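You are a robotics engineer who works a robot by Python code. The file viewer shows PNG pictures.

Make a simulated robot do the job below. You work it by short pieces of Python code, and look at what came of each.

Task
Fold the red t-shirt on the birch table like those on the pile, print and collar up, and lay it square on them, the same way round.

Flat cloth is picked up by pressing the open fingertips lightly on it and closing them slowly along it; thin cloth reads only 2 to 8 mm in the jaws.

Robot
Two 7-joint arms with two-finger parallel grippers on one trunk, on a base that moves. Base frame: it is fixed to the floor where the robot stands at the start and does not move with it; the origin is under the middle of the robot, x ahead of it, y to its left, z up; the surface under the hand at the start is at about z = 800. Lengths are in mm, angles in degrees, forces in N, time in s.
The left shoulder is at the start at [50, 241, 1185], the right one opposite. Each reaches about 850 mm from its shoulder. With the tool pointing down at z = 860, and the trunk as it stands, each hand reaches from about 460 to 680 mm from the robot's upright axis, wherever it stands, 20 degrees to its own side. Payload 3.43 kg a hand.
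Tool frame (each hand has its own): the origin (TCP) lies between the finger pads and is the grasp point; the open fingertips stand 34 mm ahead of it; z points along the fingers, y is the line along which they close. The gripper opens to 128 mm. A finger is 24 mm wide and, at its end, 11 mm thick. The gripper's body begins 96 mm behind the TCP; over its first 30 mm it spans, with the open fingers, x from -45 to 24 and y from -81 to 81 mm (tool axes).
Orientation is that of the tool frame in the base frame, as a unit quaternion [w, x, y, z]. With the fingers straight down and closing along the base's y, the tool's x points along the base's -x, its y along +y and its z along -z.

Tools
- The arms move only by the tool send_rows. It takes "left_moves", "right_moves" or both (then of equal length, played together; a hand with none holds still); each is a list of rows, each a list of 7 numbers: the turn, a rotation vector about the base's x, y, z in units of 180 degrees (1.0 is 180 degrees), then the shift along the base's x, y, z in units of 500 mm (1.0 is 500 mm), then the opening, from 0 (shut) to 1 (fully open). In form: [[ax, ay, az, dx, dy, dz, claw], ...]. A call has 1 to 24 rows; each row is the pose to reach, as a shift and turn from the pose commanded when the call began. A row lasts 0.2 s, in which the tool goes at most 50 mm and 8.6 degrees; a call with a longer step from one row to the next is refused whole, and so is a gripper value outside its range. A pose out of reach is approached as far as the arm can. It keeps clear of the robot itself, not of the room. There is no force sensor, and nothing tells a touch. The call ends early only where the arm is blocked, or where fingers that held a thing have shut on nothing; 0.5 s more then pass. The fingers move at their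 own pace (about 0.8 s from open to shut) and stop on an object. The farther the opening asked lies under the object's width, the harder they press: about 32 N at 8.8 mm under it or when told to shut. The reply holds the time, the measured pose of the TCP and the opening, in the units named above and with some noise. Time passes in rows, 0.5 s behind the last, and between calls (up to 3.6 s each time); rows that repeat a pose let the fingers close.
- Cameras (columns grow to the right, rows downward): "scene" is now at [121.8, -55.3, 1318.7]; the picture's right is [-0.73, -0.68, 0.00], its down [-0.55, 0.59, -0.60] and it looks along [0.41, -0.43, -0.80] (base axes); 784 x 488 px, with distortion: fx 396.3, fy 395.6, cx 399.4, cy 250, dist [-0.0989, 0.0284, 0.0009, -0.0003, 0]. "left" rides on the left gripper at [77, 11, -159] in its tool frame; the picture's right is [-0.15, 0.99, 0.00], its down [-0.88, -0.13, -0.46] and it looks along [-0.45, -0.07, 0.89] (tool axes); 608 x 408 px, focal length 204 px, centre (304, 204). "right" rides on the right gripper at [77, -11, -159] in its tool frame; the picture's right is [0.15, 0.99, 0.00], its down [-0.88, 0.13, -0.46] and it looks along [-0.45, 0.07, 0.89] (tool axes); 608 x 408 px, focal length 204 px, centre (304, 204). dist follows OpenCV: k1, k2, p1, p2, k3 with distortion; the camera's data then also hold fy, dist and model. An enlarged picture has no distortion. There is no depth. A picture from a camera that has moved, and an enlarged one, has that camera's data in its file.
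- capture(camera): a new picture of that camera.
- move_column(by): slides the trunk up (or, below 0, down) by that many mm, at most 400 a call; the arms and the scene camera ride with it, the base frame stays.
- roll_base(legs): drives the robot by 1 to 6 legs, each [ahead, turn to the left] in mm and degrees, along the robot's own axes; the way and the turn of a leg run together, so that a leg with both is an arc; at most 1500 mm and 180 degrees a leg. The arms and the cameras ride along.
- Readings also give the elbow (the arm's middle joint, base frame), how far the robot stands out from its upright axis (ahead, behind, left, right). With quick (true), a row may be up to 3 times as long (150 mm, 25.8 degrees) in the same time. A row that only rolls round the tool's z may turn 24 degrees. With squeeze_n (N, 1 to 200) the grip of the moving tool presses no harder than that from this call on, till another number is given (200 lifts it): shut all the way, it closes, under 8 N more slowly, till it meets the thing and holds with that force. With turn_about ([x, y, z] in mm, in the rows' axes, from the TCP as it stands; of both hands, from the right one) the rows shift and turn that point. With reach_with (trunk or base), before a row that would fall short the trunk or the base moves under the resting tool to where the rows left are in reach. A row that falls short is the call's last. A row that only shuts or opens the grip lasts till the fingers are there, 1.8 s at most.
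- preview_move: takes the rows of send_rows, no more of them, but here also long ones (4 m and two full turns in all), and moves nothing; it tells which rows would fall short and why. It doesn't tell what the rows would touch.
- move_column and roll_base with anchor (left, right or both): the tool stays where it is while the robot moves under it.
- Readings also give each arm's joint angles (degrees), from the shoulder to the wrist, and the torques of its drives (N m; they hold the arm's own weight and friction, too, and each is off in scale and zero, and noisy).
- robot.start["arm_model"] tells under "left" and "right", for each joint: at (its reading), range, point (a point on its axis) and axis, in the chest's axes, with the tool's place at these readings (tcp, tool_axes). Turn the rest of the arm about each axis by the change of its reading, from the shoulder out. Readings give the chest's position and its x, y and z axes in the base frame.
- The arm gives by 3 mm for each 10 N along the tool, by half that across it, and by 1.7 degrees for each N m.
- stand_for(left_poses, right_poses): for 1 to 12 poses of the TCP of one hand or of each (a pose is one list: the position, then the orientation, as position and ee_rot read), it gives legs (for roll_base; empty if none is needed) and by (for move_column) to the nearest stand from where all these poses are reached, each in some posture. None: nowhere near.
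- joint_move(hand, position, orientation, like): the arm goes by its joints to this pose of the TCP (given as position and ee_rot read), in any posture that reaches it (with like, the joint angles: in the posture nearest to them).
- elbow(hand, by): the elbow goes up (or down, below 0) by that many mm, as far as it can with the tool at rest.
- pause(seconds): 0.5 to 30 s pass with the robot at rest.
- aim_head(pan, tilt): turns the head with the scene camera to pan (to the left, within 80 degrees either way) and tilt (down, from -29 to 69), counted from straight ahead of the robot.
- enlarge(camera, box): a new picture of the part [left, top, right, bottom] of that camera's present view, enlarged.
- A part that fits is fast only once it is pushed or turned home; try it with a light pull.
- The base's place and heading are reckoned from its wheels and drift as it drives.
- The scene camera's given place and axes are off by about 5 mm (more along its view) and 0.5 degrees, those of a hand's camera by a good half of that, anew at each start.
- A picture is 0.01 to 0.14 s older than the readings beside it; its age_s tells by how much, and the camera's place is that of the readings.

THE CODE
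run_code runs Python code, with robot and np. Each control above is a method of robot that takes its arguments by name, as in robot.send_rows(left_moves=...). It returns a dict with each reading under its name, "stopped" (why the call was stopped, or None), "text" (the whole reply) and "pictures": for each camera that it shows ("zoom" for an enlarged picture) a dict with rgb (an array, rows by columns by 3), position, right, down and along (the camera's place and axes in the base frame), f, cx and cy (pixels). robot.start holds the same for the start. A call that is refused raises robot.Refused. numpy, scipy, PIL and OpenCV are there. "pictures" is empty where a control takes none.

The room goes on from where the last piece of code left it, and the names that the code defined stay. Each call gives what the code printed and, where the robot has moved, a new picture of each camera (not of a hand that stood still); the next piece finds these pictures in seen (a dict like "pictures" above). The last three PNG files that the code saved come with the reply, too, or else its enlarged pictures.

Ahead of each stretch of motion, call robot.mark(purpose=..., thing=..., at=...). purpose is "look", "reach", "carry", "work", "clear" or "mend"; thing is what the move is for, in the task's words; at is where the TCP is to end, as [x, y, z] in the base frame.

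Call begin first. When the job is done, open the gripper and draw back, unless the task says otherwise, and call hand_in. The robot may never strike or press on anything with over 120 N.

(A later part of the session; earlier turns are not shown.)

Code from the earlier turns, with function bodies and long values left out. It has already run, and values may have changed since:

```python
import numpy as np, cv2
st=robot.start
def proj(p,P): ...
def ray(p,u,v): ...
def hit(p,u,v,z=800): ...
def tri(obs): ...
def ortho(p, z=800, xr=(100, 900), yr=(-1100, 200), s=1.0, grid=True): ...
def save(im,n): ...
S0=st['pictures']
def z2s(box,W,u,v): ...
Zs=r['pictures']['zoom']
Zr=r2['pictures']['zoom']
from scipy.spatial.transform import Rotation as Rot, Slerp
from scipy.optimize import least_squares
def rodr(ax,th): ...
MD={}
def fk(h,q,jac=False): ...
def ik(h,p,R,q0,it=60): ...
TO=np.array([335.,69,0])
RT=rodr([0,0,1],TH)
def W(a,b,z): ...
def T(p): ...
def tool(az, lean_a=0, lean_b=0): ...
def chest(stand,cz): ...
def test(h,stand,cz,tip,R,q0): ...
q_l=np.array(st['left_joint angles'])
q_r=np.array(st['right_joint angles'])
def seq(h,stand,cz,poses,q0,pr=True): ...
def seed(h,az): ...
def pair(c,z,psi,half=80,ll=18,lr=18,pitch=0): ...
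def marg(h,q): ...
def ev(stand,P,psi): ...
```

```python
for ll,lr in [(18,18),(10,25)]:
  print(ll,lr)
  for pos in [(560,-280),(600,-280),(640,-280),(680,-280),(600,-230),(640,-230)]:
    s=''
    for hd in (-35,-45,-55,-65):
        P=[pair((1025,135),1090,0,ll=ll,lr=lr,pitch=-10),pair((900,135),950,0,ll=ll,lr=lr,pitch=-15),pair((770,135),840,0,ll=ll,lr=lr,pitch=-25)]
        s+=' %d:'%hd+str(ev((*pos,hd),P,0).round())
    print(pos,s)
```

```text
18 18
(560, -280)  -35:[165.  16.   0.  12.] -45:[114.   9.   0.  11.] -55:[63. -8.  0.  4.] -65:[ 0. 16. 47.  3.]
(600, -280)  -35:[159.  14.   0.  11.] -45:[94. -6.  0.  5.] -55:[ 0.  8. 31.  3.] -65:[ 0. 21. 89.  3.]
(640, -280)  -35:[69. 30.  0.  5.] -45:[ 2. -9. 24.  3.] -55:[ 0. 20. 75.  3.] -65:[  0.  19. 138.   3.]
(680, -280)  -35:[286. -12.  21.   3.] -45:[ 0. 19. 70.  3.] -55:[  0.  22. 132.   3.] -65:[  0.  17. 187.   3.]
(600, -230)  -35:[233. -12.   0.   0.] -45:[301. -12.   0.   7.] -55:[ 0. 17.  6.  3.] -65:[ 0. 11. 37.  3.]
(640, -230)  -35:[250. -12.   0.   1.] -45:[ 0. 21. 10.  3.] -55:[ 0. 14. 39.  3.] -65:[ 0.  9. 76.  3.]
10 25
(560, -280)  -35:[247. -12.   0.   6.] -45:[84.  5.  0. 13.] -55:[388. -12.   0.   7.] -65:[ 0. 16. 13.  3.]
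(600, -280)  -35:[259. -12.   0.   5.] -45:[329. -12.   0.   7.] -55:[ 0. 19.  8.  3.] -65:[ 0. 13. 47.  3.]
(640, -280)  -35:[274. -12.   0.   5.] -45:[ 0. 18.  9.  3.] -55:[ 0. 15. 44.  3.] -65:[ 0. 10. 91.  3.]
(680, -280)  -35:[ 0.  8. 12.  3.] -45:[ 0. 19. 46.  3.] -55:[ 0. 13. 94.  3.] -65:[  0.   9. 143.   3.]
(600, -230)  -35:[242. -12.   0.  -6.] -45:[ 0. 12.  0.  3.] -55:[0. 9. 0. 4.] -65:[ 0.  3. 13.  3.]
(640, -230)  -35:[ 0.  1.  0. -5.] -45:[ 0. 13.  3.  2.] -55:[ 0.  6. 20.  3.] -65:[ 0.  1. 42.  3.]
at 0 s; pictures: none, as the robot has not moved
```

```python
def ik(h,p,R,q0,it=40):
    m=MD[h]; lo,hi=m['rg'][:,0]+2,m['rg'][:,1]-2; mid=(lo+hi)/2; half=(hi-lo)/2
    w=1.0
    def f(q):
        pp,RR,pts=fk(h,q)
        return np.r_[pp-p,200*Rot.from_matrix(RR@R.T).as_rotvec(),w*((q-mid)/half)**3]
    def J(q):
        pp,RR,pts,axs=fk(h,q,True)
        return np.vstack([np.radians(np.vstack([np.cross(axs,pp-pts).T,200*axs.T])),np.diag(w*3*((q-mid)/half)**2/half)])
    s=least_squares(f,np.clip(q0,lo+1,hi-1),jac=J,bounds=(lo,hi),max_nfev=it)
    return s.x,np.linalg.norm(s.fun[:6]),fk(h,s.x)[2]
import time;t0=time.time()
for ll,lr in [(18,18),(8,27)]:
  print(ll,lr)
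  for pos in [(520,-280),(560,-280),(600,-280),(640,-280),(560,-240),(600,-240)]:
    s=''
    for hd in (-40,-48,-56,-64):
        P=[pair((1025,135),1090,0,ll=ll,lr=lr,pitch=-25),pair((900,135),950,0,ll=ll,lr=lr,pitch=-15),pair((770,135),840,0,ll=ll,lr=lr,pitch=-10)]
        s+=' %d:'%hd+str(ev((*pos,hd),P,0).round())
    print(pos,s)
print(time.time()-t0)
```

```text
18 18
(520, -280)  -40:[43. -9.  0. 19.] -48:[21. -9.  0. 26.] -56:[ 0. -1.  0. 18.] -64:[ 0. 29.  0. 11.]
(560, -280)  -40:[22. -9.  0. 17.] -48:[ 0. -5.  0. 21.] -56:[ 0. 28.  0. 14.] -64:[ 0. 31.  0.  7.]
(600, -280)  -40:[ 2. -9.  0. 16.] -48:[ 0. 27.  0. 15.] -56:[ 0. 32.  0.  9.] -64:[ 0. 26.  0.  2.]
(640, -280)  -40:[ 0. 25.  0. 15.] -48:[ 0. 34.  0.  9.] -56:[ 0. 27.  0.  3.] -64:[ 0. 22.  8.  2.]
(560, -240)  -40:[ 7. -9.  0.  8.] -48:[ 0. 22.  0. 15.] -56:[ 0. 30.  0. 18.] -64:[ 0. 23.  0. 12.]
(600, -240)  -40:[ 0. 21.  0.  7.] -48:[ 0. 32.  0. 14.] -56:[ 0. 24.  0. 13.] -64:[ 0. 18.  0.  7.]
8 27
(520, -280)  -40:[25. -9.  0. 11.] -48:[ 3. -9.  0. 18.] -56:[ 0. 26.  0. 24.] -64:[ 0. 27.  0. 17.]
(560, -280)  -40:[ 4. -9.  0.  9.] -48:[ 0. 26.  0. 16.] -56:[ 0. 28.  0. 19.] -64:[ 0. 21.  0. 13.]
(600, -280)  -40:[ 0. 25.  0.  8.] -48:[ 0. 29.  0. 14.] -56:[ 0. 22.  0. 13.] -64:[ 0. 16.  0.  8.]
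(640, -280)  -40:[ 0. 31.  0.  7.] -48:[ 0. 24.  0. 13.] -56:[ 0. 17.  0.  8.] -64:[ 0. 12.  0.  3.]
(560, -240)  -40:[ 0. 16.  0.  0.] -48:[ 0. 28.  0.  7.] -56:[ 0. 21.  0. 14.] -64:[ 0. 14.  0. 18.]
(600, -240)  -40:[ 0. 30.  0. -1.] -48:[ 0. 22.  0.  5.] -56:[ 0. 15.  0. 12.] -64:[ 0.  9.  0. 12.]
3.433741807937622
at 0 s; pictures: none, as the robot has not moved
```

```python
for cz in (1185,1229):
  for stand in [(545,-280,0)]:
    print(stand,cz)
    for h,a,az in [('left',178,-90),('right',620,90)]:
        seq(h,stand,cz,[((a,253,800),tool(az)),((a,280,1000),tool(az)),((a,80,805),tool(az,0,-20)),((a,280,800),tool(az)),((a,100,1000),tool(az)),((a,280,805),tool(az,0,12))],seed(h,az))
for hd in (25,35,45):
    P=[pair((390,180),800,180,ll=15,lr=20),pair((390,180),1070,180,ll=15,lr=20)]
    print(hd,ev((545,-280,hd),P,180))
def quat(R):
    q=Rot.from_matrix(R).as_quat(); return [float(q[3]),float(q[0]),float(q[1]),float(q[2])]
def Rq(q): return Rot.from_quat([q[1],q[2],q[3],q[0]]).as_matrix()
def toolR(az): return RT.T@tool(az)
for h,p,az in [('left',[420,370,1040],-90),('right',[420,-110,1040],90)]:
    q,e,pts=ik(h,np.array(p)-[0,0,1185],toolR(az),seed(h,az)); print(h,q,e,pts[3])
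```

```text
(545, -280, 0) 1185
l [178 253 800] e0.0 [ 78.  50. -92.  74. -94.  77. -66.] elb [  78.  -22. 1140.]
l [ 178  280 1000] e0.0 [ 106.   46. -102.   66.  -79.   94.  -70.] elb [  95.   -8. 1246.]
l [178  80 805] e0.0 [  19.   91.  -49.  133. -129.   54.  -35.] elb [  -6. -215. 1182.]
l [178 280 800] e0.0 [  68.   44.  -72.   64. -105.   85.  -72.] elb [ 102.   -9. 1101.]
l [ 178  100 1000] e0.0 [109.  76. -95. 115. -80. 100. -51.] elb [   8. -141. 1214.]
l [178 280 805] e0.0 [ 81.  30. -97.  37. -84.  88. -84.] elb [ 165.   44. 1137.]
r [620 253 800] e0.0 [ 82.  15. -99.  70. -94.  77. -35.] elb [ 849.   71. 1139.]
r [ 620  280 1000] e0.0 [ 106.   12. -103.   62.  -71.   89.  -42.] elb [ 831.   66. 1268.]
r [620  80 805] e0.0 [  85.   24. -113.  128. -129.   80.   22.] elb [ 897.   58. 1151.]
r [620 280 800] e0.0 [ 81.  12. -98.  60. -93.  78. -41.] elb [ 829.   74. 1136.]
r [ 620  100 1000] e0.0 [ 115.   27. -101.  111.  -69.   83.  -10.] elb [ 911.   30. 1300.]
r [620 280 805] e0.0 [ 80.  -2. -95.  28. -84.  89. -60.] elb [ 754.   74. 1128.]
(545, -280, 0) 1229
l [178 253 800] e0.0 [ 72.  48. -90.  70. -97.  73. -67.] elb [  87.  -19. 1160.]
l [ 178  280 1000] e0.0 [ 99.  47. -98.  68. -84.  91. -69.] elb [  90.   -7. 1261.]
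l [178  80 805] e0.0 [  19.   86.  -56.  128. -136.   52.  -33.] elb [  -4. -207. 1197.]
l [178 280 800] e0.0 [  66.   42.  -76.   60. -104.   79.  -73.] elb [ 111.   -6. 1133.]
l [ 178  100 1000] e0.0 [ 98.  78. -92. 116. -85.  95. -51.] elb [   5. -145. 1241.]
l [178 280 805] e0.0 [ 75.  26. -93.  28. -88.  86. -88.] elb [ 187.   48. 1153.]
r [620 253 800] e0.0 [ 76.  14. -98.  65. -98.  74. -36.] elb [ 840.   66. 1153.]
r [ 620  280 1000] e0.0 [ 101.   13. -102.   64.  -76.   86.  -40.] elb [ 836.   72. 1285.]
r [620  80 805] e0.0 [  76.   25. -114.  124. -137.   80.   20.] elb [ 899.   49. 1152.]
r [620 280 800] e0.0 [ 76.  10. -96.  55. -97.  75. -43.] elb [ 818.   69. 1151.]
r [ 620  100 1000] e0.0 [ 108.   27. -102.  113.  -76.   81.   -8.] elb [ 912.   41. 1314.]
r [620 280 805] e0.3 [ 74. -10. -89.  11. -92.  86. -68.] elb [ 712.   60. 1147.]
25 [ 0.  20.7  8.7 -9.3]
35 [ 0.  26.1  0.  13.2]
45 [ 0.1 16.2  0.  15. ]
left [111.9  69.9 -99.8 105.2 -79.9  98.5 -54.6] 0.0033597254036808735 [167.1 525.5  43.5]
right [ 114.3   31.4 -102.7  105.   -70.    85.3  -19.5] 0.0016200427706609072 [ 302.3 -386.   109. ]
at 0 s; pictures: none, as the robot has not moved
```

```python
CMD={}; LAST={}
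def sync(r,hands=('left','right')):
    LAST.update({k:v for k,v in r.items() if k not in('pictures','text')})
    for h in hands: CMD[h]=(np.array(r[h+'_position'],float),Rq(r[h+'_ee_rot']))
sync(st)
def rows_of(h,poses):
    p0,R0=CMD[h]
    return [list(map(float,np.r_[Rot.from_matrix(R@R0.T).as_rotvec()/np.pi,(p-p0)/500,np.clip(w/128,0,1)])) for p,R,w in poses]
def lerp(A,B,n,ease=True):
    out=[]; rv=Rot.from_matrix(B[1]@A[1].T).as_rotvec()
    for i in range(1,n+1):
        s=i/n
        if ease: s=0.5*s+0.5*(s*s*(3-2*s))
        out.append((A[0]+s*(B[0]-A[0]),Rot.from_rotvec(s*rv).as_matrix()@A[1],A[2]+s*(B[2]-A[2])))
    return out
def show(r):
    for k in ('stopped','clock','left_position','left_width','left_joint angles','left_joint torques','left_elbow','right_position','right_width','right_joint angles','right_joint torques','right_elbow','robot x, y, heading','chest position','stands out'):
        if k in r: print(k,r[k])
def go(L=None,Rr=None,preview=False,**kw):
    a={}
    if L: a['left_moves']=rows_of('left',L)
    if Rr: a['right_moves']=rows_of('right',Rr)
    if preview:
        r=robot.preview_move(**a); print(r['text']); return r
    r=robot.send_rows(**a,**kw)
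    LAST.update({k:v for k,v in r.items() if k not in('pictures','text')})
    for h,P in (('left',L),('right',Rr)):
        if P:
            if r['stopped'] or np.linalg.norm(np.array(r[h+'_position'])-P[-1][0])>8: sync(r,(h,)); print('RESYNC',h,r['text'])
            else: CMD[h]=(P[-1][0].copy(),P[-1][1].copy())
    return r
L=lerp((*CMD['left'],128),(np.array([420,370,1040.]),toolR(-90),50),14)
Rr=lerp((*CMD['right'],128),(np.array([420,-110,1040.]),toolR(90),50),14)
pv=go(L,Rr,preview=True); print(pv.keys())
```

```text
right hand would fall short: row 14 (row 14: joint 1, 2 at its end (1 is at the shoulder); short by 9.0 mm and 2.0 degrees; the last pose is in reach with the trunk moved by -300.0 mm; with reach_with the robot looks for a place from which the rows are in reach)
dict_keys(['stopped', 'text', 'right hand would fall short', 'pictures'])
at 0 s; pictures: scene
```

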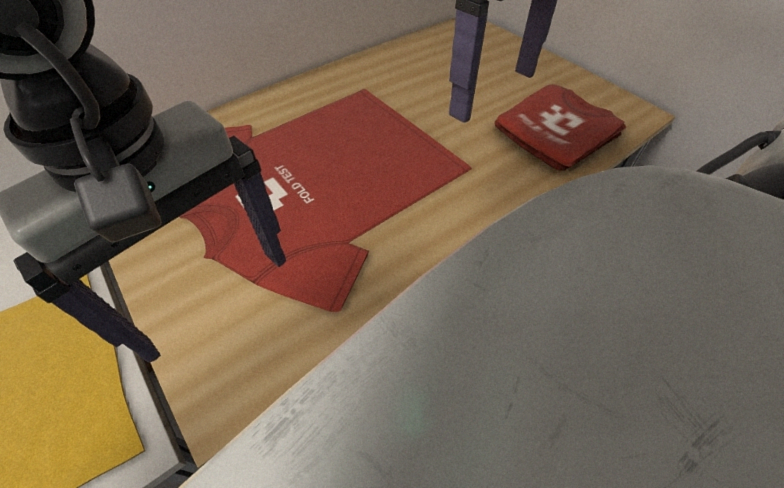

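```python
robot.mark(purpose='reach',thing='red t-shirt',at=[440,312,1020])
L=lerp((*CMD['left'],128),(np.array([440,312,1020.]),toolR(-90),52),14)
r=go(L,None)
q,e,pts=ik('right',np.array([440,-130,1020.])-[0,0,1185],toolR(90),seed('right',90)); print(q,e)
robot.mark(purpose='reach',thing='red t-shirt',at=[440,-130,1020])
r=robot.joint_move(hand='right',position=[440,-130,1020],orientation=quat(toolR(90)),like=[float(x) for x in q])
sync(r); show(r)
S1={c:robot.capture(camera=c)['pictures'][c] for c in ('scene','left','right')}
```

```text
[ 110.8   33.7 -103.2  102.8  -73.5   85.1  -23.6] 0.001639815970891699
stopped None
clock 7.0
left_position [439.8, 312.2, 1020.4]
left_width 51.8
left_joint angles [95.5, 61.5, -83.9, 105.1, -84.5, 99.8, -45.8]
left_joint torques [9.64, 0.56, 4.99, 0.62, 0.13, -0.36, -0.02]
left_elbow [214.0, 504.0, 1203.0]
right_position [440.2, -129.9, 1020.4]
right_width 127.9
right_joint angles [109.1, 33.7, -101.0, 102.7, -74.7, 86.7, -23.0]
right_joint torques [12.28, -0.09, 6.05, -1.25, -0.17, 0.1, 0.05]
right_elbow [305.0, -397.0, 1269.0]
robot x, y, heading [-0.3, 1.3, -0.2]
chest position [-0.1, 0.0, 1185.4]
stands out [520.0, 280.0, 570.0, 460.0]
at 7 s; pictures: scene, right, left
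```

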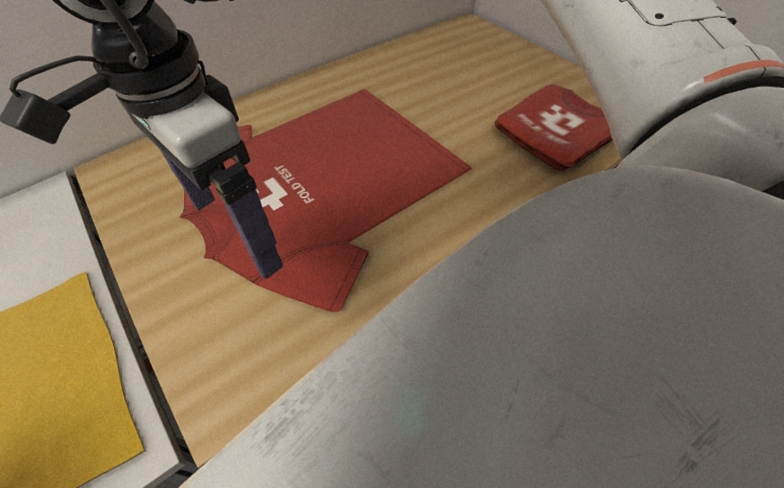

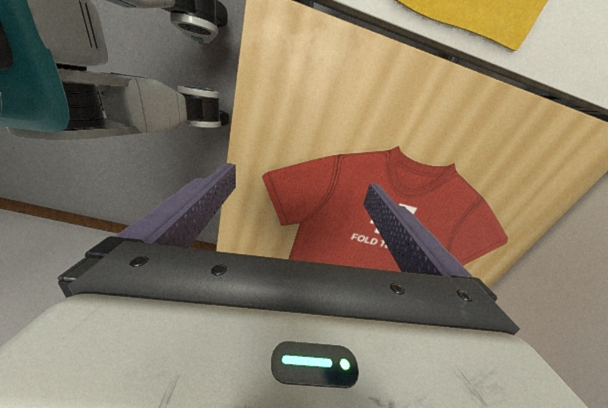

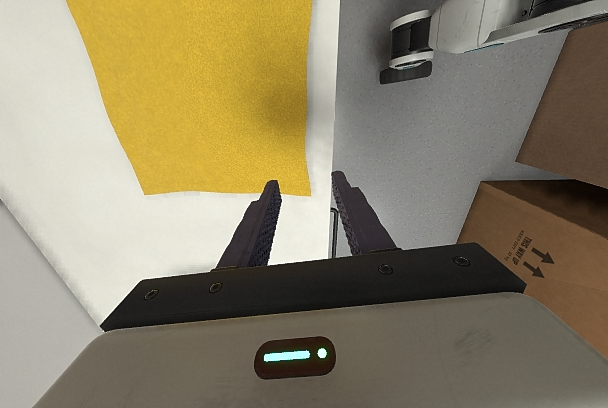

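```python
a=ortho(S1['left'],z=0,xr=(-1200,600),yr=(-1300,1300),s=0.4); b=ortho(S1['right'],z=0,xr=(-1200,600),yr=(-1300,1300),s=0.4)
save(a,'a.png');save(b,'b.png')
print('box floor corners',hit(S1['left'],516,161,0),hit(S1['left'],570,30,0),hit(S1['left'],457,243,0),hit(S1['left'],481,181,0))
for z in (700,800,900): print(z,hit(S1['right'],68,125,z),hit(S1['right'],52,60,z),hit(S1['right'],22,3,z))
z1=robot.enlarge(camera='right',box=[0,0,260,175])
```

```text
box floor corners [-755.8  734.     0. ] [-803.4  133.4    0. ] [-528.7 1306.6    0. ] [-583.3  834.5    0. ]
700 [ -81.1 -179.   700. ] [-66.9 -57.2 700. ] [-84.7  23.7 700. ]
800 [  25.1 -152.6  800. ] [ 36.4 -56.2 800. ] [ 22.2   7.9 800. ]
900 [ 131.3 -126.2  900. ] [139.6 -55.2 900. ] [129.2  -8.  900. ]
at 7 s; pictures: a.png, b.png
```

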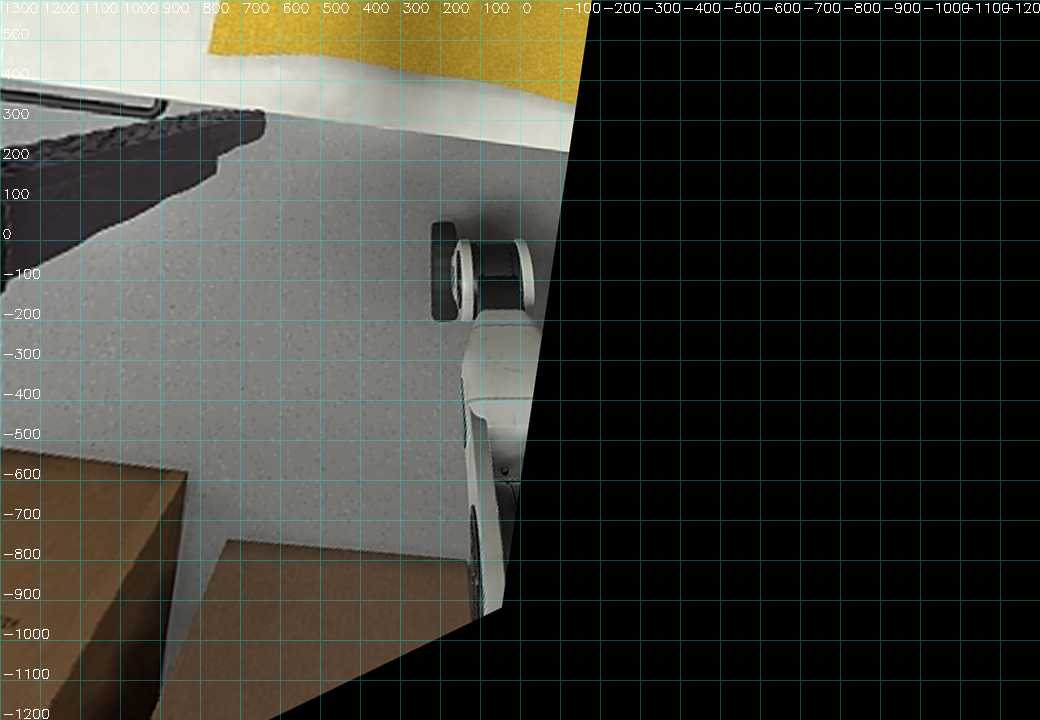

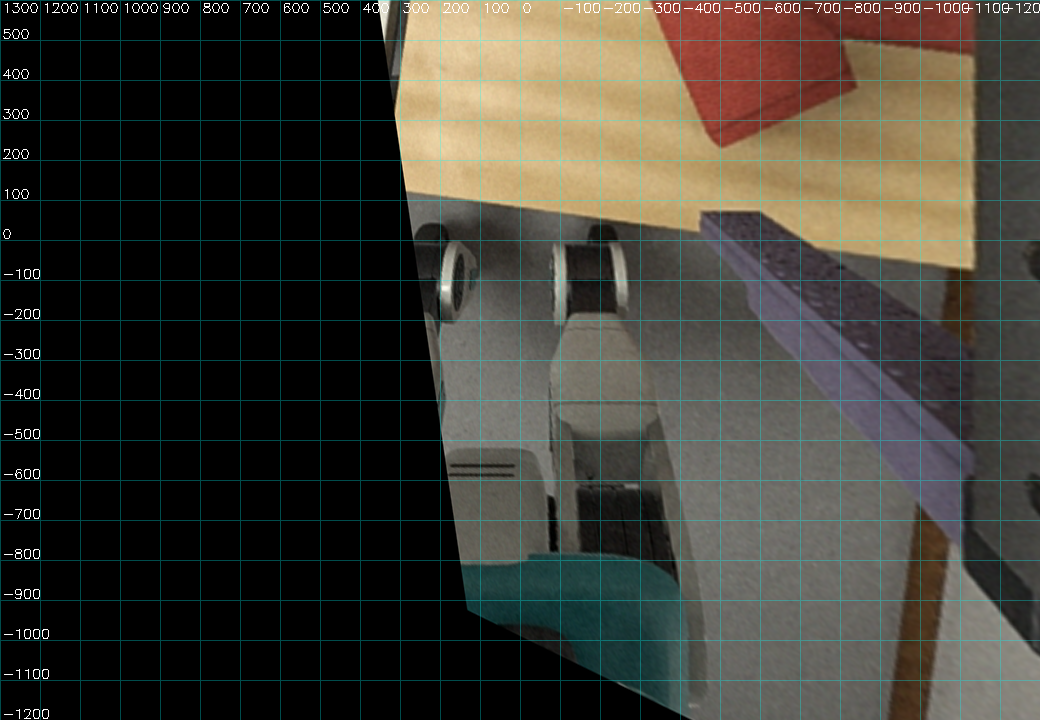

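```python
def orthoT(p,z=800,ar=(0,1150),br=(-50,720),s=1.0,grid=50):
    A,B=np.meshgrid(np.arange(ar[0],ar[1],1/s),np.arange(br[1],br[0],-1/s))
    P=TO+np.stack([B,-A,np.full_like(A,z)],-1)@RT.T
    uv=proj(p,P).astype(np.float32)
    im=cv2.remap(np.ascontiguousarray(p['rgb']),uv[...,0],uv[...,1],cv2.INTER_CUBIC)
    if grid:
        g=im.copy()
        for a in range(int(np.ceil(ar[0]/grid))*grid,int(ar[1])+1,grid):
            c=int(round((a-ar[0])*s)); cv2.line(g,(c,0),(c,im.shape[0]),(0,255,255),1)
        for b in range(int(np.ceil(br[0]/grid))*grid,int(br[1])+1,grid):
            c=int(round((br[1]-b)*s)); cv2.line(g,(0,c),(im.shape[1],c),(0,255,255),1)
        im=cv2.addWeighted(im,0.75,g,0.25,0)
        for a in range(int(np.ceil(ar[0]/grid))*grid,int(ar[1])+1,grid): cv2.putText(im,str(a),(int((a-ar[0])*s)+2,12),0,0.4,(255,255,255),1)
        for b in range(int(np.ceil(br[0]/grid))*grid,int(br[1])+1,grid): cv2.putText(im,str(b),(2,int((br[1]-b)*s)-2),0,0.4,(255,255,255),1)
    return im
zr=robot.enlarge(camera='right',box=[245,100,525,288])['pictures']['zoom']
save(orthoT(zr,802,(50,700),(30,680),1.5),'a.png')
save(orthoT(S1['scene'],802,(50,700),(30,680),1.5),'b.png')
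save(np.hstack([orthoT(Zs,825,(720,1070),(-20,300),2),orthoT(Zr,825,(720,1070),(-20,300),2)]),'c.png')
```

```text
at 7 s; pictures: a.png, b.png, c.png
```

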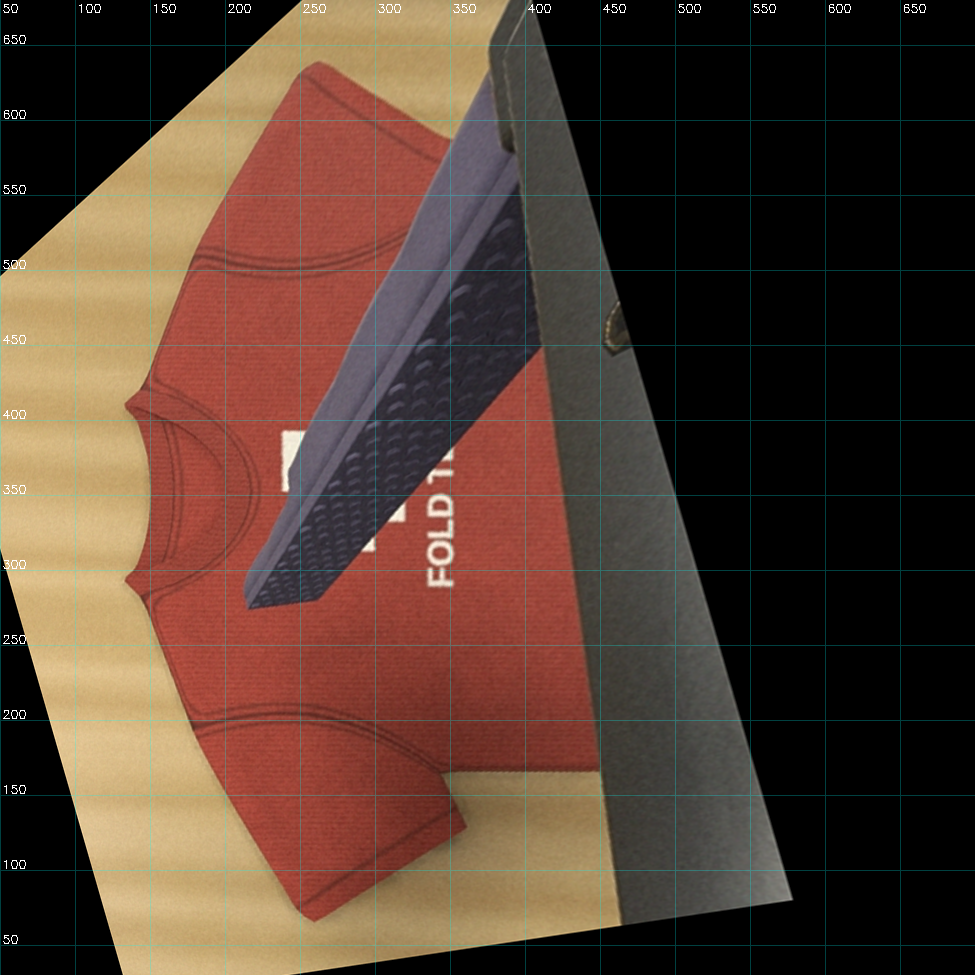

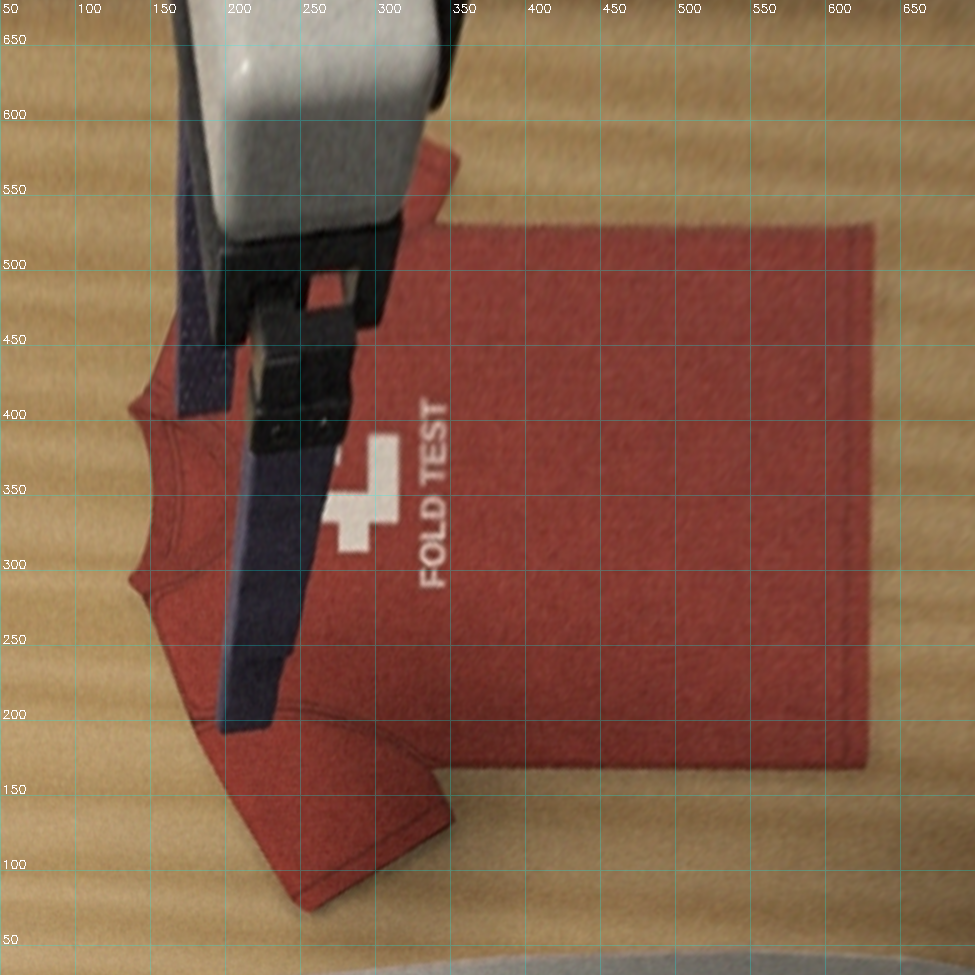

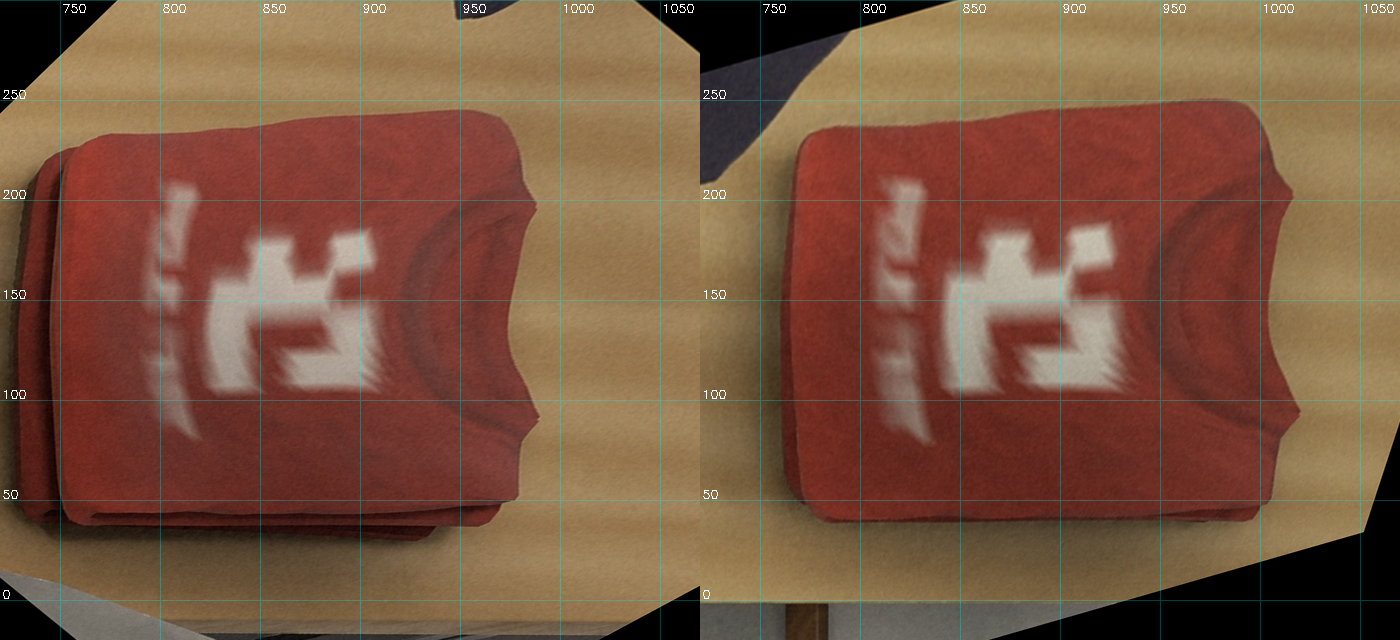

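```python
goal=W(490,-285,0); x,y,hd=LAST['robot x, y, heading']
d=goal[:2]-[x,y]; az=np.degrees(np.arctan2(d[1],d[0])); legs=[[0,az-hd],[float(np.linalg.norm(d)),0],[0,-7.7-az]]
print(legs)
robot.mark(purpose='reach',thing='red t-shirt',at=[float(v) for v in W(620,155,1020)])
r=robot.roll_base(legs=[[float(a),float(b)] for a,b in legs]); sync(r); show(r)
robot.mark(purpose='look',thing='red t-shirt',at=[float(v) for v in r['right_position']])
r=robot.aim_head(pan=5,tilt=52); sync(r)
S2={c:robot.capture(camera=c)['pictures'][c] for c in ('scene','left','right')}
print(S2['scene']['position'])
```

```text
[[0, np.float64(-91.72828298021092)], [379.9108379827937, 0], [0, np.float64(84.22828298021092)]]
stopped None
clock 17.0
left_position [482.2, -114.7, 1019.8]
left_width 51.8
left_joint angles [95.3, 61.5, -83.7, 105.1, -84.6, 99.7, -45.8]
left_joint torques [10.04, -0.36, 4.84, 0.26, 0.0, -0.19, 0.03]
left_elbow [273.0, 95.0, 1203.0]
right_position [446.4, -555.1, 1020.0]
right_width 127.9
right_joint angles [108.9, 33.9, -100.8, 102.8, -74.8, 86.6, -23.1]
right_joint torques [11.99, -0.33, 6.65, -0.9, 0.0, -0.12, 0.02]
right_elbow [290.0, -811.0, 1269.0]
robot x, y, heading [17.3, -390.3, -4.7]
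chest position [18.2, -390.0, 1185.4]
stands out [520.0, 280.0, 570.0, 460.0]
[ 165.3 -395.  1320.8]
at 19 s; pictures: scene, right, left
```

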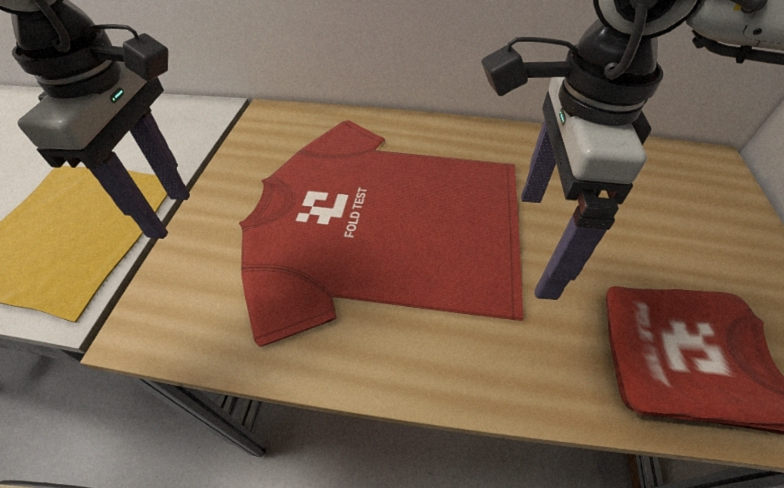

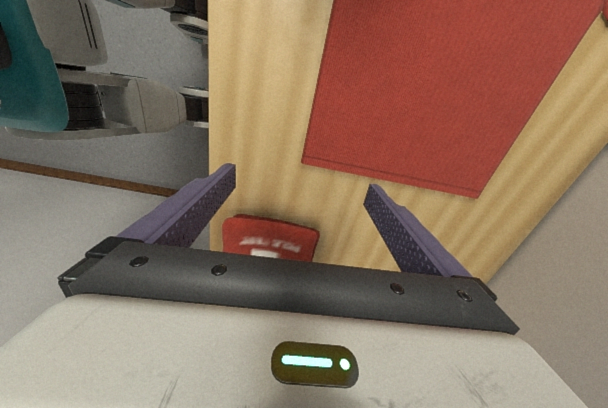

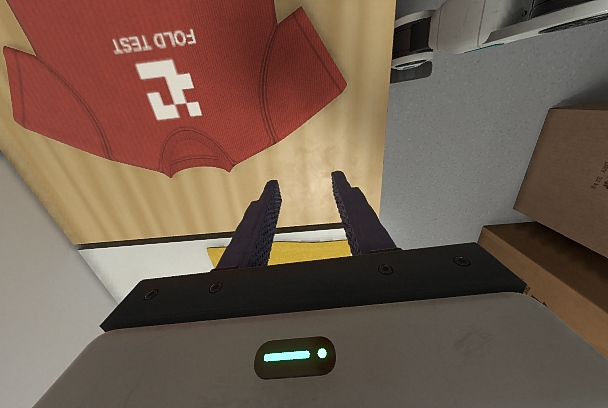

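```python
print(T([17.3,-390.3,0]))
for c,n in (('scene','a'),('left','b'),('right','c')): save(orthoT(S2[c],802,(0,1050),(-50,700),1.2),n+'.png')
```

```text
[ 497.7 -253.3    0. ]
at 19 s; pictures: a.png, b.png, c.png
```

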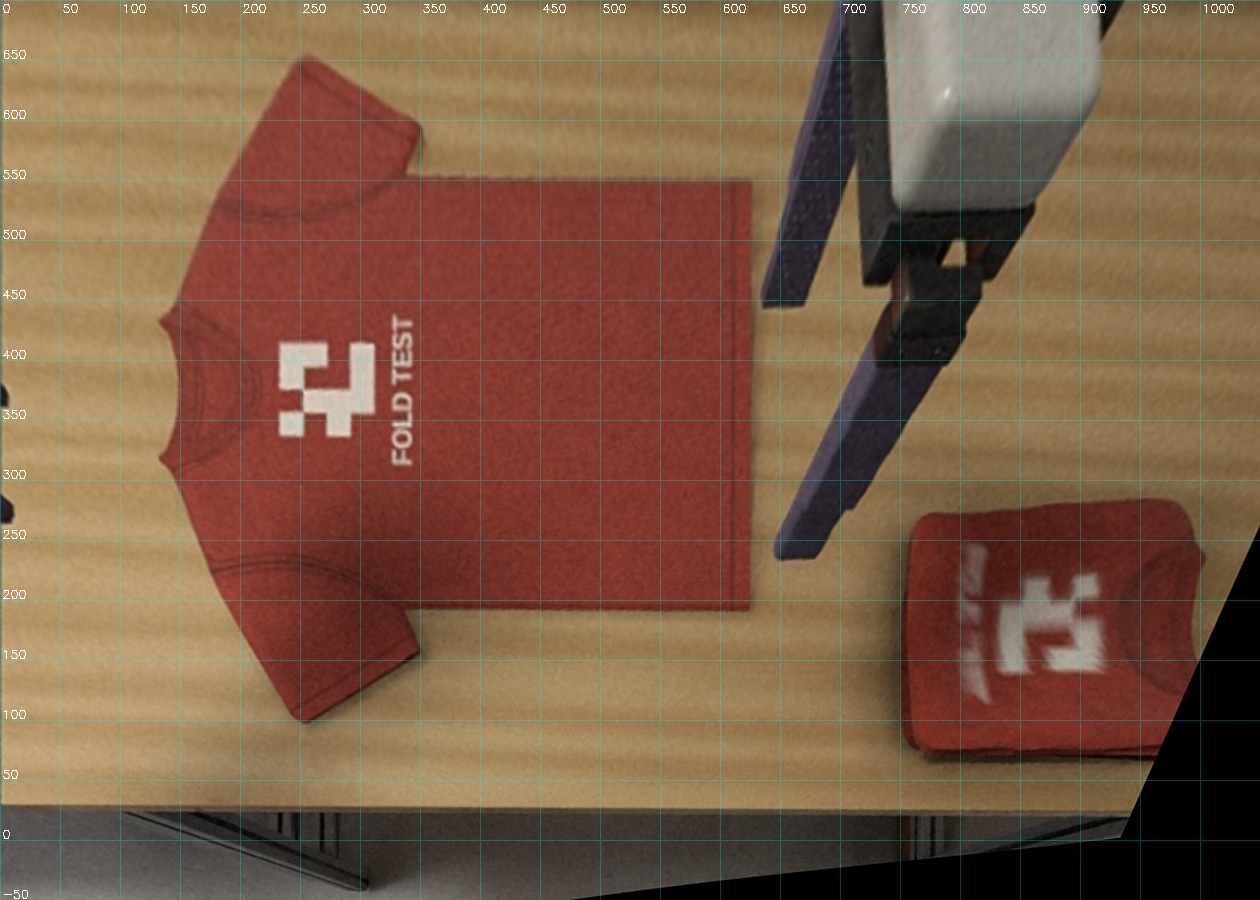

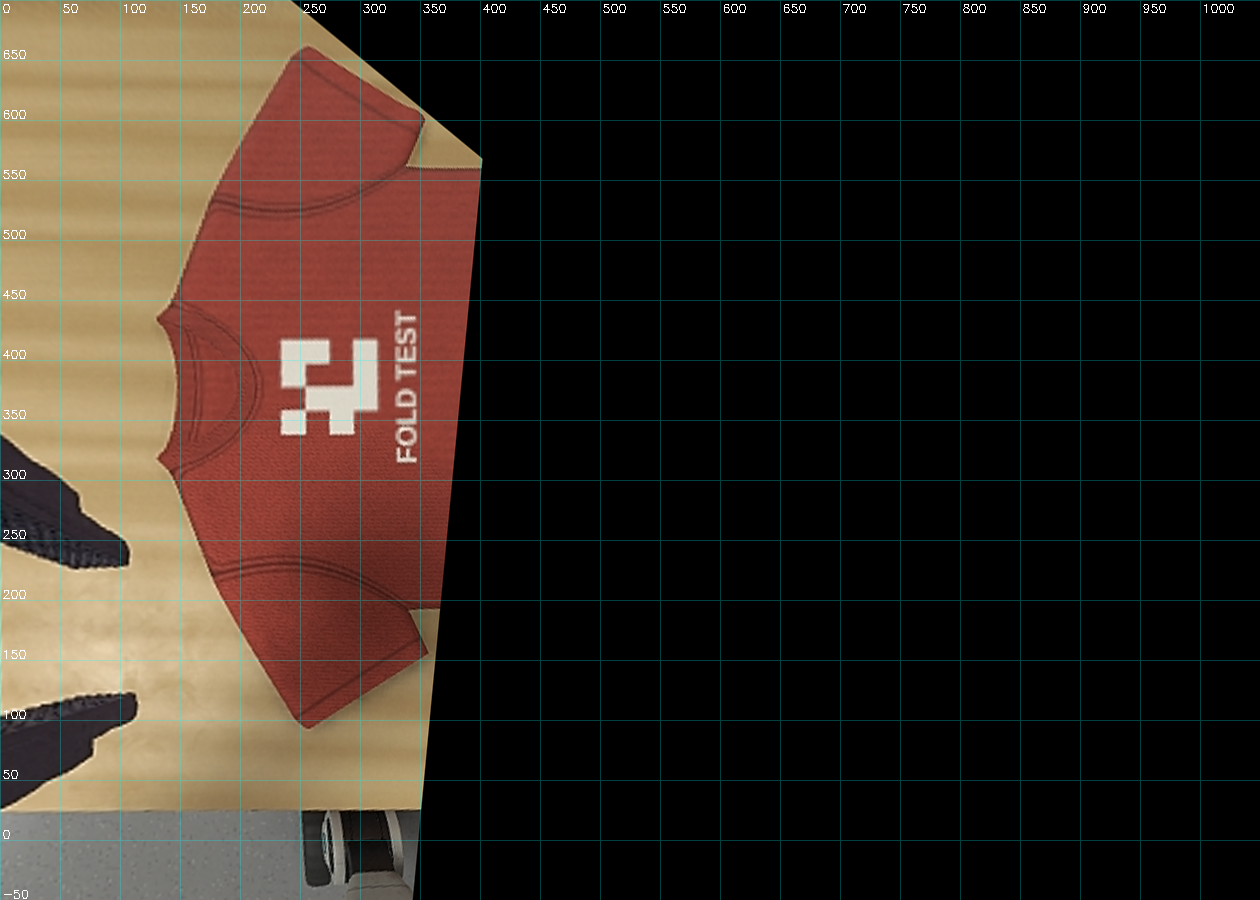

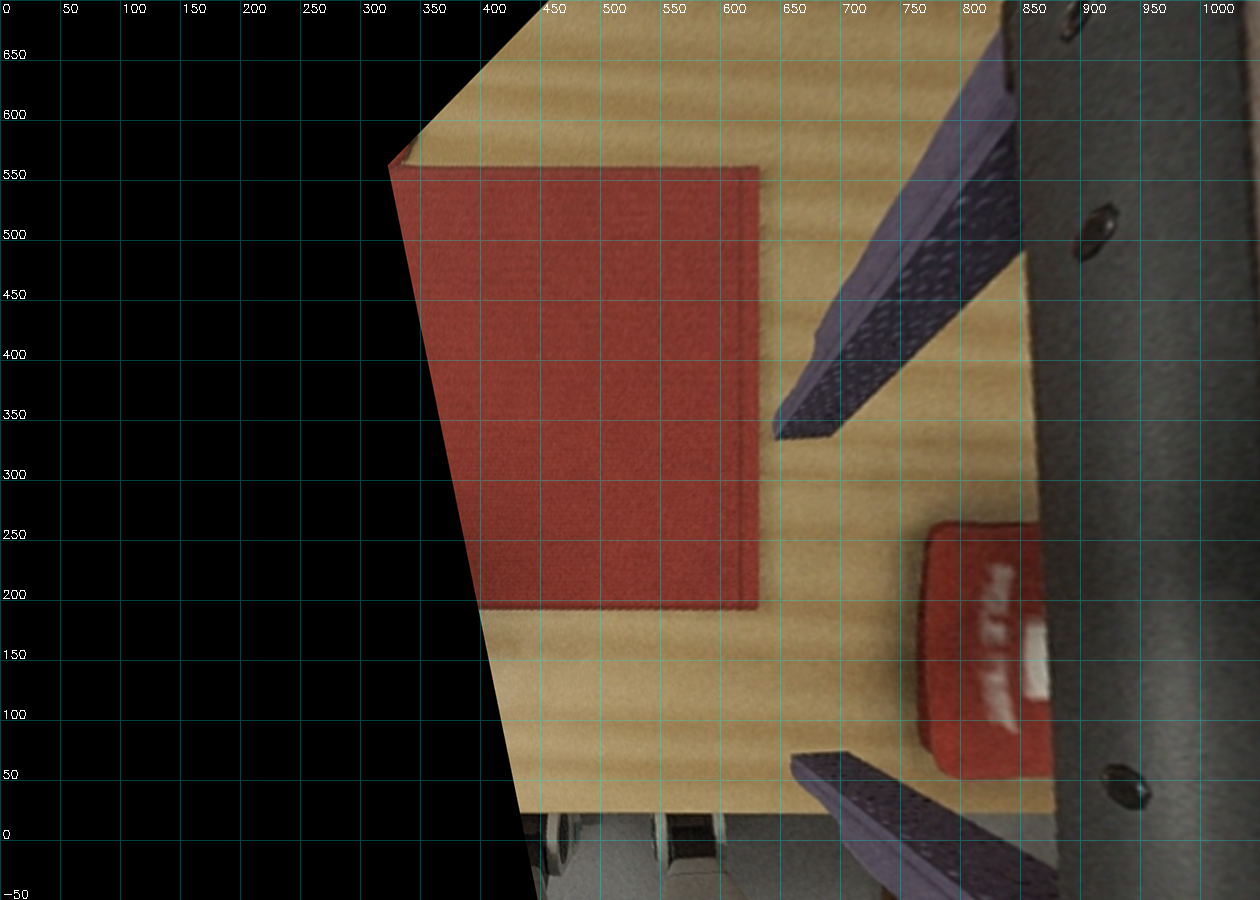

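```python
def patch(p,a,b,z,hw,s=2):
    return orthoT(p,z,(a-hw,a+hw),(b-hw,b+hw),s,grid=0)
def feat(im):
    im=im.astype(np.float32); return cv2.GaussianBlur(im[...,1]/(im[...,0]+20),(0,0),1.2)
FE={'cn':(131,319,'left'),'cf':(130,436,'left'),'p1':(234,418,'left'),'p2':(314,418,'left'),'p3':(234,338,'left'),'p4':(294,338,'left'),'an':(340,193,'left'),'af':(339,562,'left'),'hn':(631,193,'right'),'hf':(632,562,'right'),'sn':(256,93,'left'),'sf':(256,661,'left'),'F':(339,320,'left')}
views=[('scene',0,S0['scene']),('left',0,S0['left']),('right',0,S0['right']),('right',0,S1['right']),('scene',0,S1['scene']),('scene',1,S2['scene']),('left',1,S2['left']),('right',1,S2['right'])]
OBS=[]
for n,(a,b,c) in FE.items():
    tp=feat(patch(S2[c],a,b,802,14))
    for vi,(cam,g,p) in enumerate(views):
        a0,b0=(a+3,b-25) if g==0 else (a,b)
        big=patch(p,a0,b0,802,30)
        if (big.sum(-1)==0).mean()>0.15: continue
        m=cv2.matchTemplate(feat(big),tp,cv2.TM_CCOEFF_NORMED); _,mx,_,(u,v)=cv2.minMaxLoc(m)
        if mx<0.93 or not(0<u<m.shape[1]-1 and 0<v<m.shape[0]-1): continue
        du=(m[v,u-1]-m[v,u+1])/(2*(m[v,u-1]-2*m[v,u]+m[v,u+1])); dv=(m[v-1,u]-m[v+1,u])/(2*(m[v-1,u]-2*m[v,u]+m[v+1,u]))
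        aa=a0-16+(u+du)/2; bb=b0+16-(v+dv)/2
        OBS.append((n,vi,proj(p,W(aa,bb,802)))); print(n,cam,g,vi,round(mx,2),round(aa-a,1),round(bb-b,1),end=' | ')
    print()
CAMS=['scene','left','right']
def corr(p,d):
    q=dict(p); M=np.c_[p['right'],p['down'],p['along']]
    q['position']=p['position']+M@d[:3]; M2=M@Rot.from_rotvec(np.radians(d[3:])).as_matrix()
    q['right'],q['down'],q['along']=M2.T; return q
names=list(FE)
def res(x):
    out=[]; dr=x[18:21]; z=x[21]; P=x[22:].reshape(-1,2)
    cp=[corr(p,x[6*CAMS.index(c):][:6]) for c,g,p in views]
    for n,vi,uv in OBS:
        X=np.r_[P[names.index(n)],z]
        if views[vi][1]==0: X=rodr([0,0,1],np.radians(dr[2]))@X+[dr[0],dr[1],0]
        out+=list((proj(cp[vi],X)-uv)/0.4)
    out+=list(x[:18]/np.array([4,4,8,.5,.5,.5]+[2,2,4,.3,.3,.3]*2))
    return np.array(out)
x0=np.r_[np.zeros(21),802,np.array([W(a,b,0)[:2] for a,b,c in FE.values()]).ravel()]
sol=least_squares(res,x0,loss='soft_l1'); x=sol.x; cov=np.linalg.inv(sol.jac.T@sol.jac)
np.set_printoptions(precision=2)
print(x[:18].reshape(3,6),x[18:22],np.sqrt(np.diag(cov))[21],np.abs(sol.fun).max(),sol.fun.std())
for n,p in zip(names,x[22:].reshape(-1,2)): print(n,T(np.r_[p,0])[:2])
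```

```text
cn scene 0 0 0.99 4.1 -25.0 | cn left 0 1 0.99 1.2 -22.4 | cn right 0 3 1.0 2.6 -25.5 | cn scene 0 4 0.99 4.0 -24.9 | cn scene 1 5 0.99 1.2 0.1 | cn left 1 6 1.0 0.0 0.0 | 
cf right 0 3 0.99 3.0 -25.0 | cf scene 0 4 0.99 4.8 -26.8 | cf scene 1 5 0.99 2.2 -2.6 | cf left 1 6 1.0 0.0 0.0 | 
p1 right 0 3 1.0 3.4 -24.8 | p1 scene 1 5 1.0 -1.3 -2.3 | p1 left 1 6 1.0 0.0 -0.0 | 
p2 scene 0 0 0.99 1.1 -26.8 | p2 scene 0 4 0.99 1.0 -26.7 | p2 scene 1 5 0.99 -2.8 -3.0 | p2 left 1 6 1.0 -0.1 -0.0 | 
p3 left 0 1 1.0 1.7 -22.1 | p3 right 0 2 0.98 2.7 -24.6 | p3 scene 1 5 0.99 -1.7 -1.3 | p3 left 1 6 1.0 0.0 0.0 | 
p4 scene 0 0 0.99 1.2 -26.3 | p4 left 0 1 1.0 2.0 -22.5 | p4 right 0 2 0.98 4.8 -24.8 | p4 right 0 3 0.93 5.6 -27.8 | p4 scene 0 4 0.99 1.0 -26.1 | p4 scene 1 5 1.0 -2.5 -2.1 | p4 left 1 6 1.0 -0.0 0.0 | 
an scene 0 0 0.98 -2.6 -24.7 | an right 0 3 0.97 2.1 -27.1 | an scene 0 4 0.97 -2.5 -24.6 | an scene 1 5 0.98 -4.1 -0.1 | an left 1 6 1.0 0.0 0.0 | 
af scene 0 0 0.98 1.9 -30.2 | af scene 0 4 0.98 2.0 -29.7 | af scene 1 5 0.97 -1.4 -7.1 | af left 1 6 1.0 0.0 0.0 | 
hn scene 0 0 0.99 -4.4 -24.9 | hn left 0 1 0.99 6.1 -21.2 | hn right 0 2 0.99 9.1 -22.7 | hn scene 0 4 0.99 -4.4 -24.9 | hn scene 1 5 0.99 -7.1 -1.1 | hn right 1 7 1.0 -0.0 -0.0 | 
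hf scene 0 0 0.99 0.6 -31.8 | hf scene 0 4 0.99 0.5 -31.6 | hf scene 1 5 0.99 -6.2 -11.3 | hf right 1 7 1.0 -0.0 -0.0 | 
sn scene 0 0 0.99 -0.7 -21.7 | sn left 0 1 1.0 0.7 -22.1 | sn right 0 2 0.99 3.2 -23.9 | sn right 0 3 0.99 2.3 -27.3 | sn scene 0 4 0.99 -0.6 -21.5 | sn scene 1 5 0.99 -2.6 3.5 | sn left 1 6 1.0 0.0 0.0 | 
sf right 0 3 0.99 5.2 -24.0 | sf scene 1 5 0.98 0.4 -7.5 | sf left 1 6 1.0 0.0 -0.0 | 
F scene 0 0 0.96 -0.4 -26.1 | F scene 0 4 0.95 -0.4 -26.1 | F scene 1 5 0.96 -3.8 -2.0 | F left 1 6 1.0 -0.0 -0.0 | 
[[  3.25  -7.29 -10.46  -0.31   0.09  -0.42]
 [ -1.85   0.08   1.79   0.05  -0.09   0.08]
 [  2.62   0.31   4.37  -0.12   0.04  -0.04]] [-25.74   1.02  -0.07 804.12] 2.9579547996282143 2.387681398498245 0.48782607636412895
cn [131.98 319.82]
cf [131.24 435.66]
p1 [233.98 418.18]
p2 [313.29 418.18]
p3 [233.82 338.49]
p4 [293.82 338.29]
an [338.51 194.59]
af [338.66 560.28]
hn [631.99 196.1 ]
hf [632.47 559.77]
sn [255.44  95.92]
sf [256.64 658.7 ]
F [338.   320.73]
at 19 s; pictures: none, as the robot has not moved
```

```python
CAL={c:x[6*i:6*i+6].copy() for i,c in enumerate(CAMS)}; DR=x[18:21].copy()
def old2new(p):
    q=dict(p); Rz=rodr([0,0,1],np.radians(DR[2])).T
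    q['position']=Rz@(p['position']-[DR[0],DR[1],0])
    for k in('right','down','along'): q[k]=Rz@p[k]
    return q
def cap(c): return corr(robot.capture(camera=c)['pictures'][c],CAL[c])
def zoom(c,box): return corr(robot.enlarge(camera=c,box=box)['pictures']['zoom'],CAL[c])
zp=zoom('scene',[560,280,784,440])
pv=[old2new(corr(Zs,CAL['scene'])),old2new(corr(Zr,CAL['right'])),zp]
for z in range(805,850,3):
    f=[feat(orthoT(p,z,(790,960),(100,240),1.5,grid=0)) for p in pv]
    print(z,[round(float(np.corrcoef(f[i].ravel(),f[j].ravel())[0,1]),3) for i,j in((0,1),(0,2),(1,2))])
save(np.hstack([orthoT(p,825,(730,1060),(10,320),1.6) for p in pv]),'c.png')
```

```text
805 [0.372, 0.321, 0.883]
808 [0.416, 0.36, 0.9]
811 [0.473, 0.414, 0.917]
814 [0.544, 0.48, 0.932]
817 [0.628, 0.558, 0.946]
820 [0.722, 0.648, 0.957]
823 [0.817, 0.744, 0.966]
826 [0.904, 0.839, 0.972]
829 [0.966, 0.92, 0.975]
832 [0.987, 0.972, 0.975]
835 [0.956, 0.982, 0.971]
838 [0.886, 0.947, 0.963]
841 [0.793, 0.879, 0.953]
844 [0.693, 0.793, 0.94]
847 [0.585, 0.687, 0.925]
at 19 s; pictures: c.png
```

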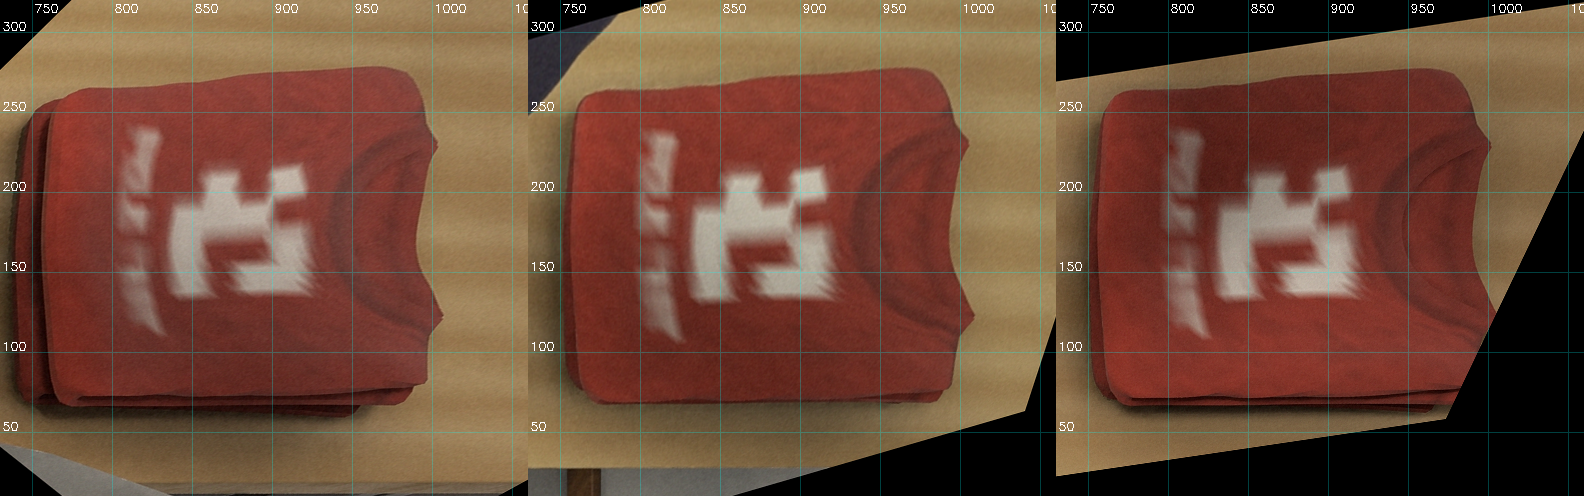

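```python
def P_(a,b,z,R,w): return (W(a,b,z)-34*R[:,2],R,w)
def tipT(h,r=None):
    r=r or LAST; return T(np.array(r[h+'_position'])+34*Rq(r[h+'_ee_rot'])[:,2])
from scipy.interpolate import PchipInterpolator
def path(keys,ts):
    # keys: list of poses, ts: row index of each key (first is 0); smooth through the keys
    R0=keys[0][1]; rv=[np.zeros(3)]
    for k in keys[1:]: rv.append(Rot.from_matrix(k[1]@R0.T).as_rotvec())
    X=np.array([np.r_[k[0]+34*k[1][:,2],v,k[2]] for k,v in zip(keys,rv)])
    f=PchipInterpolator(np.r_[ts[0]-1,ts,ts[-1]+1],np.vstack([X[0],X,X[-1]])); out=[]
    for t in range(1,ts[-1]+1):
        y=f(t); R=Rot.from_rotvec(y[3:6]).as_matrix()@R0; out.append((y[:3]-34*R[:,2],R,y[6]))
    return out
RL,RR=tool(-90),tool(90); aL,aR=177,616; bN=277.5
L=path([(*CMD['left'],52),P_(aL,bN-6,860,RL,52),P_(aL,bN,816,RL,52)],[0,7,10])
Rr=path([(*CMD['right'],128),P_(aR,bN-6,860,RR,52),P_(aR,bN,816,RR,52)],[0,7,10])
robot.mark(purpose='reach',thing='red t-shirt',at=[float(v) for v in L[-1][0]])
r=go(L,Rr); show(r); print(tipT('left'),tipT('right'))
```

```text
stopped None
clock 21.1
left_position [586.6, -143.3, 850.0]
left_width 51.8
left_joint angles [78.5, 42.5, -89.6, 74.9, -96.2, 80.5, -60.3]
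left_joint torques [12.89, 2.55, 4.67, 1.69, -0.09, -0.37, 0.06]
left_elbow [340.0, 21.0, 1137.0]
right_position [528.1, -578.3, 849.8]
right_width 51.6
right_joint angles [90.2, 26.2, -108.9, 79.7, -86.3, 71.7, -34.0]
right_joint torques [14.38, 0.97, 5.96, -0.16, -0.16, -0.06, 0.12]
right_elbow [324.0, -777.0, 1180.0]
robot x, y, heading [17.3, -390.3, -4.7]
chest position [18.2, -389.7, 1185.5]
stands out [610.0, 280.0, 500.0, 430.0]
[176.72 277.83 816.  ] [615.69 278.   815.8 ]
at 21 s; pictures: scene, right, left
```

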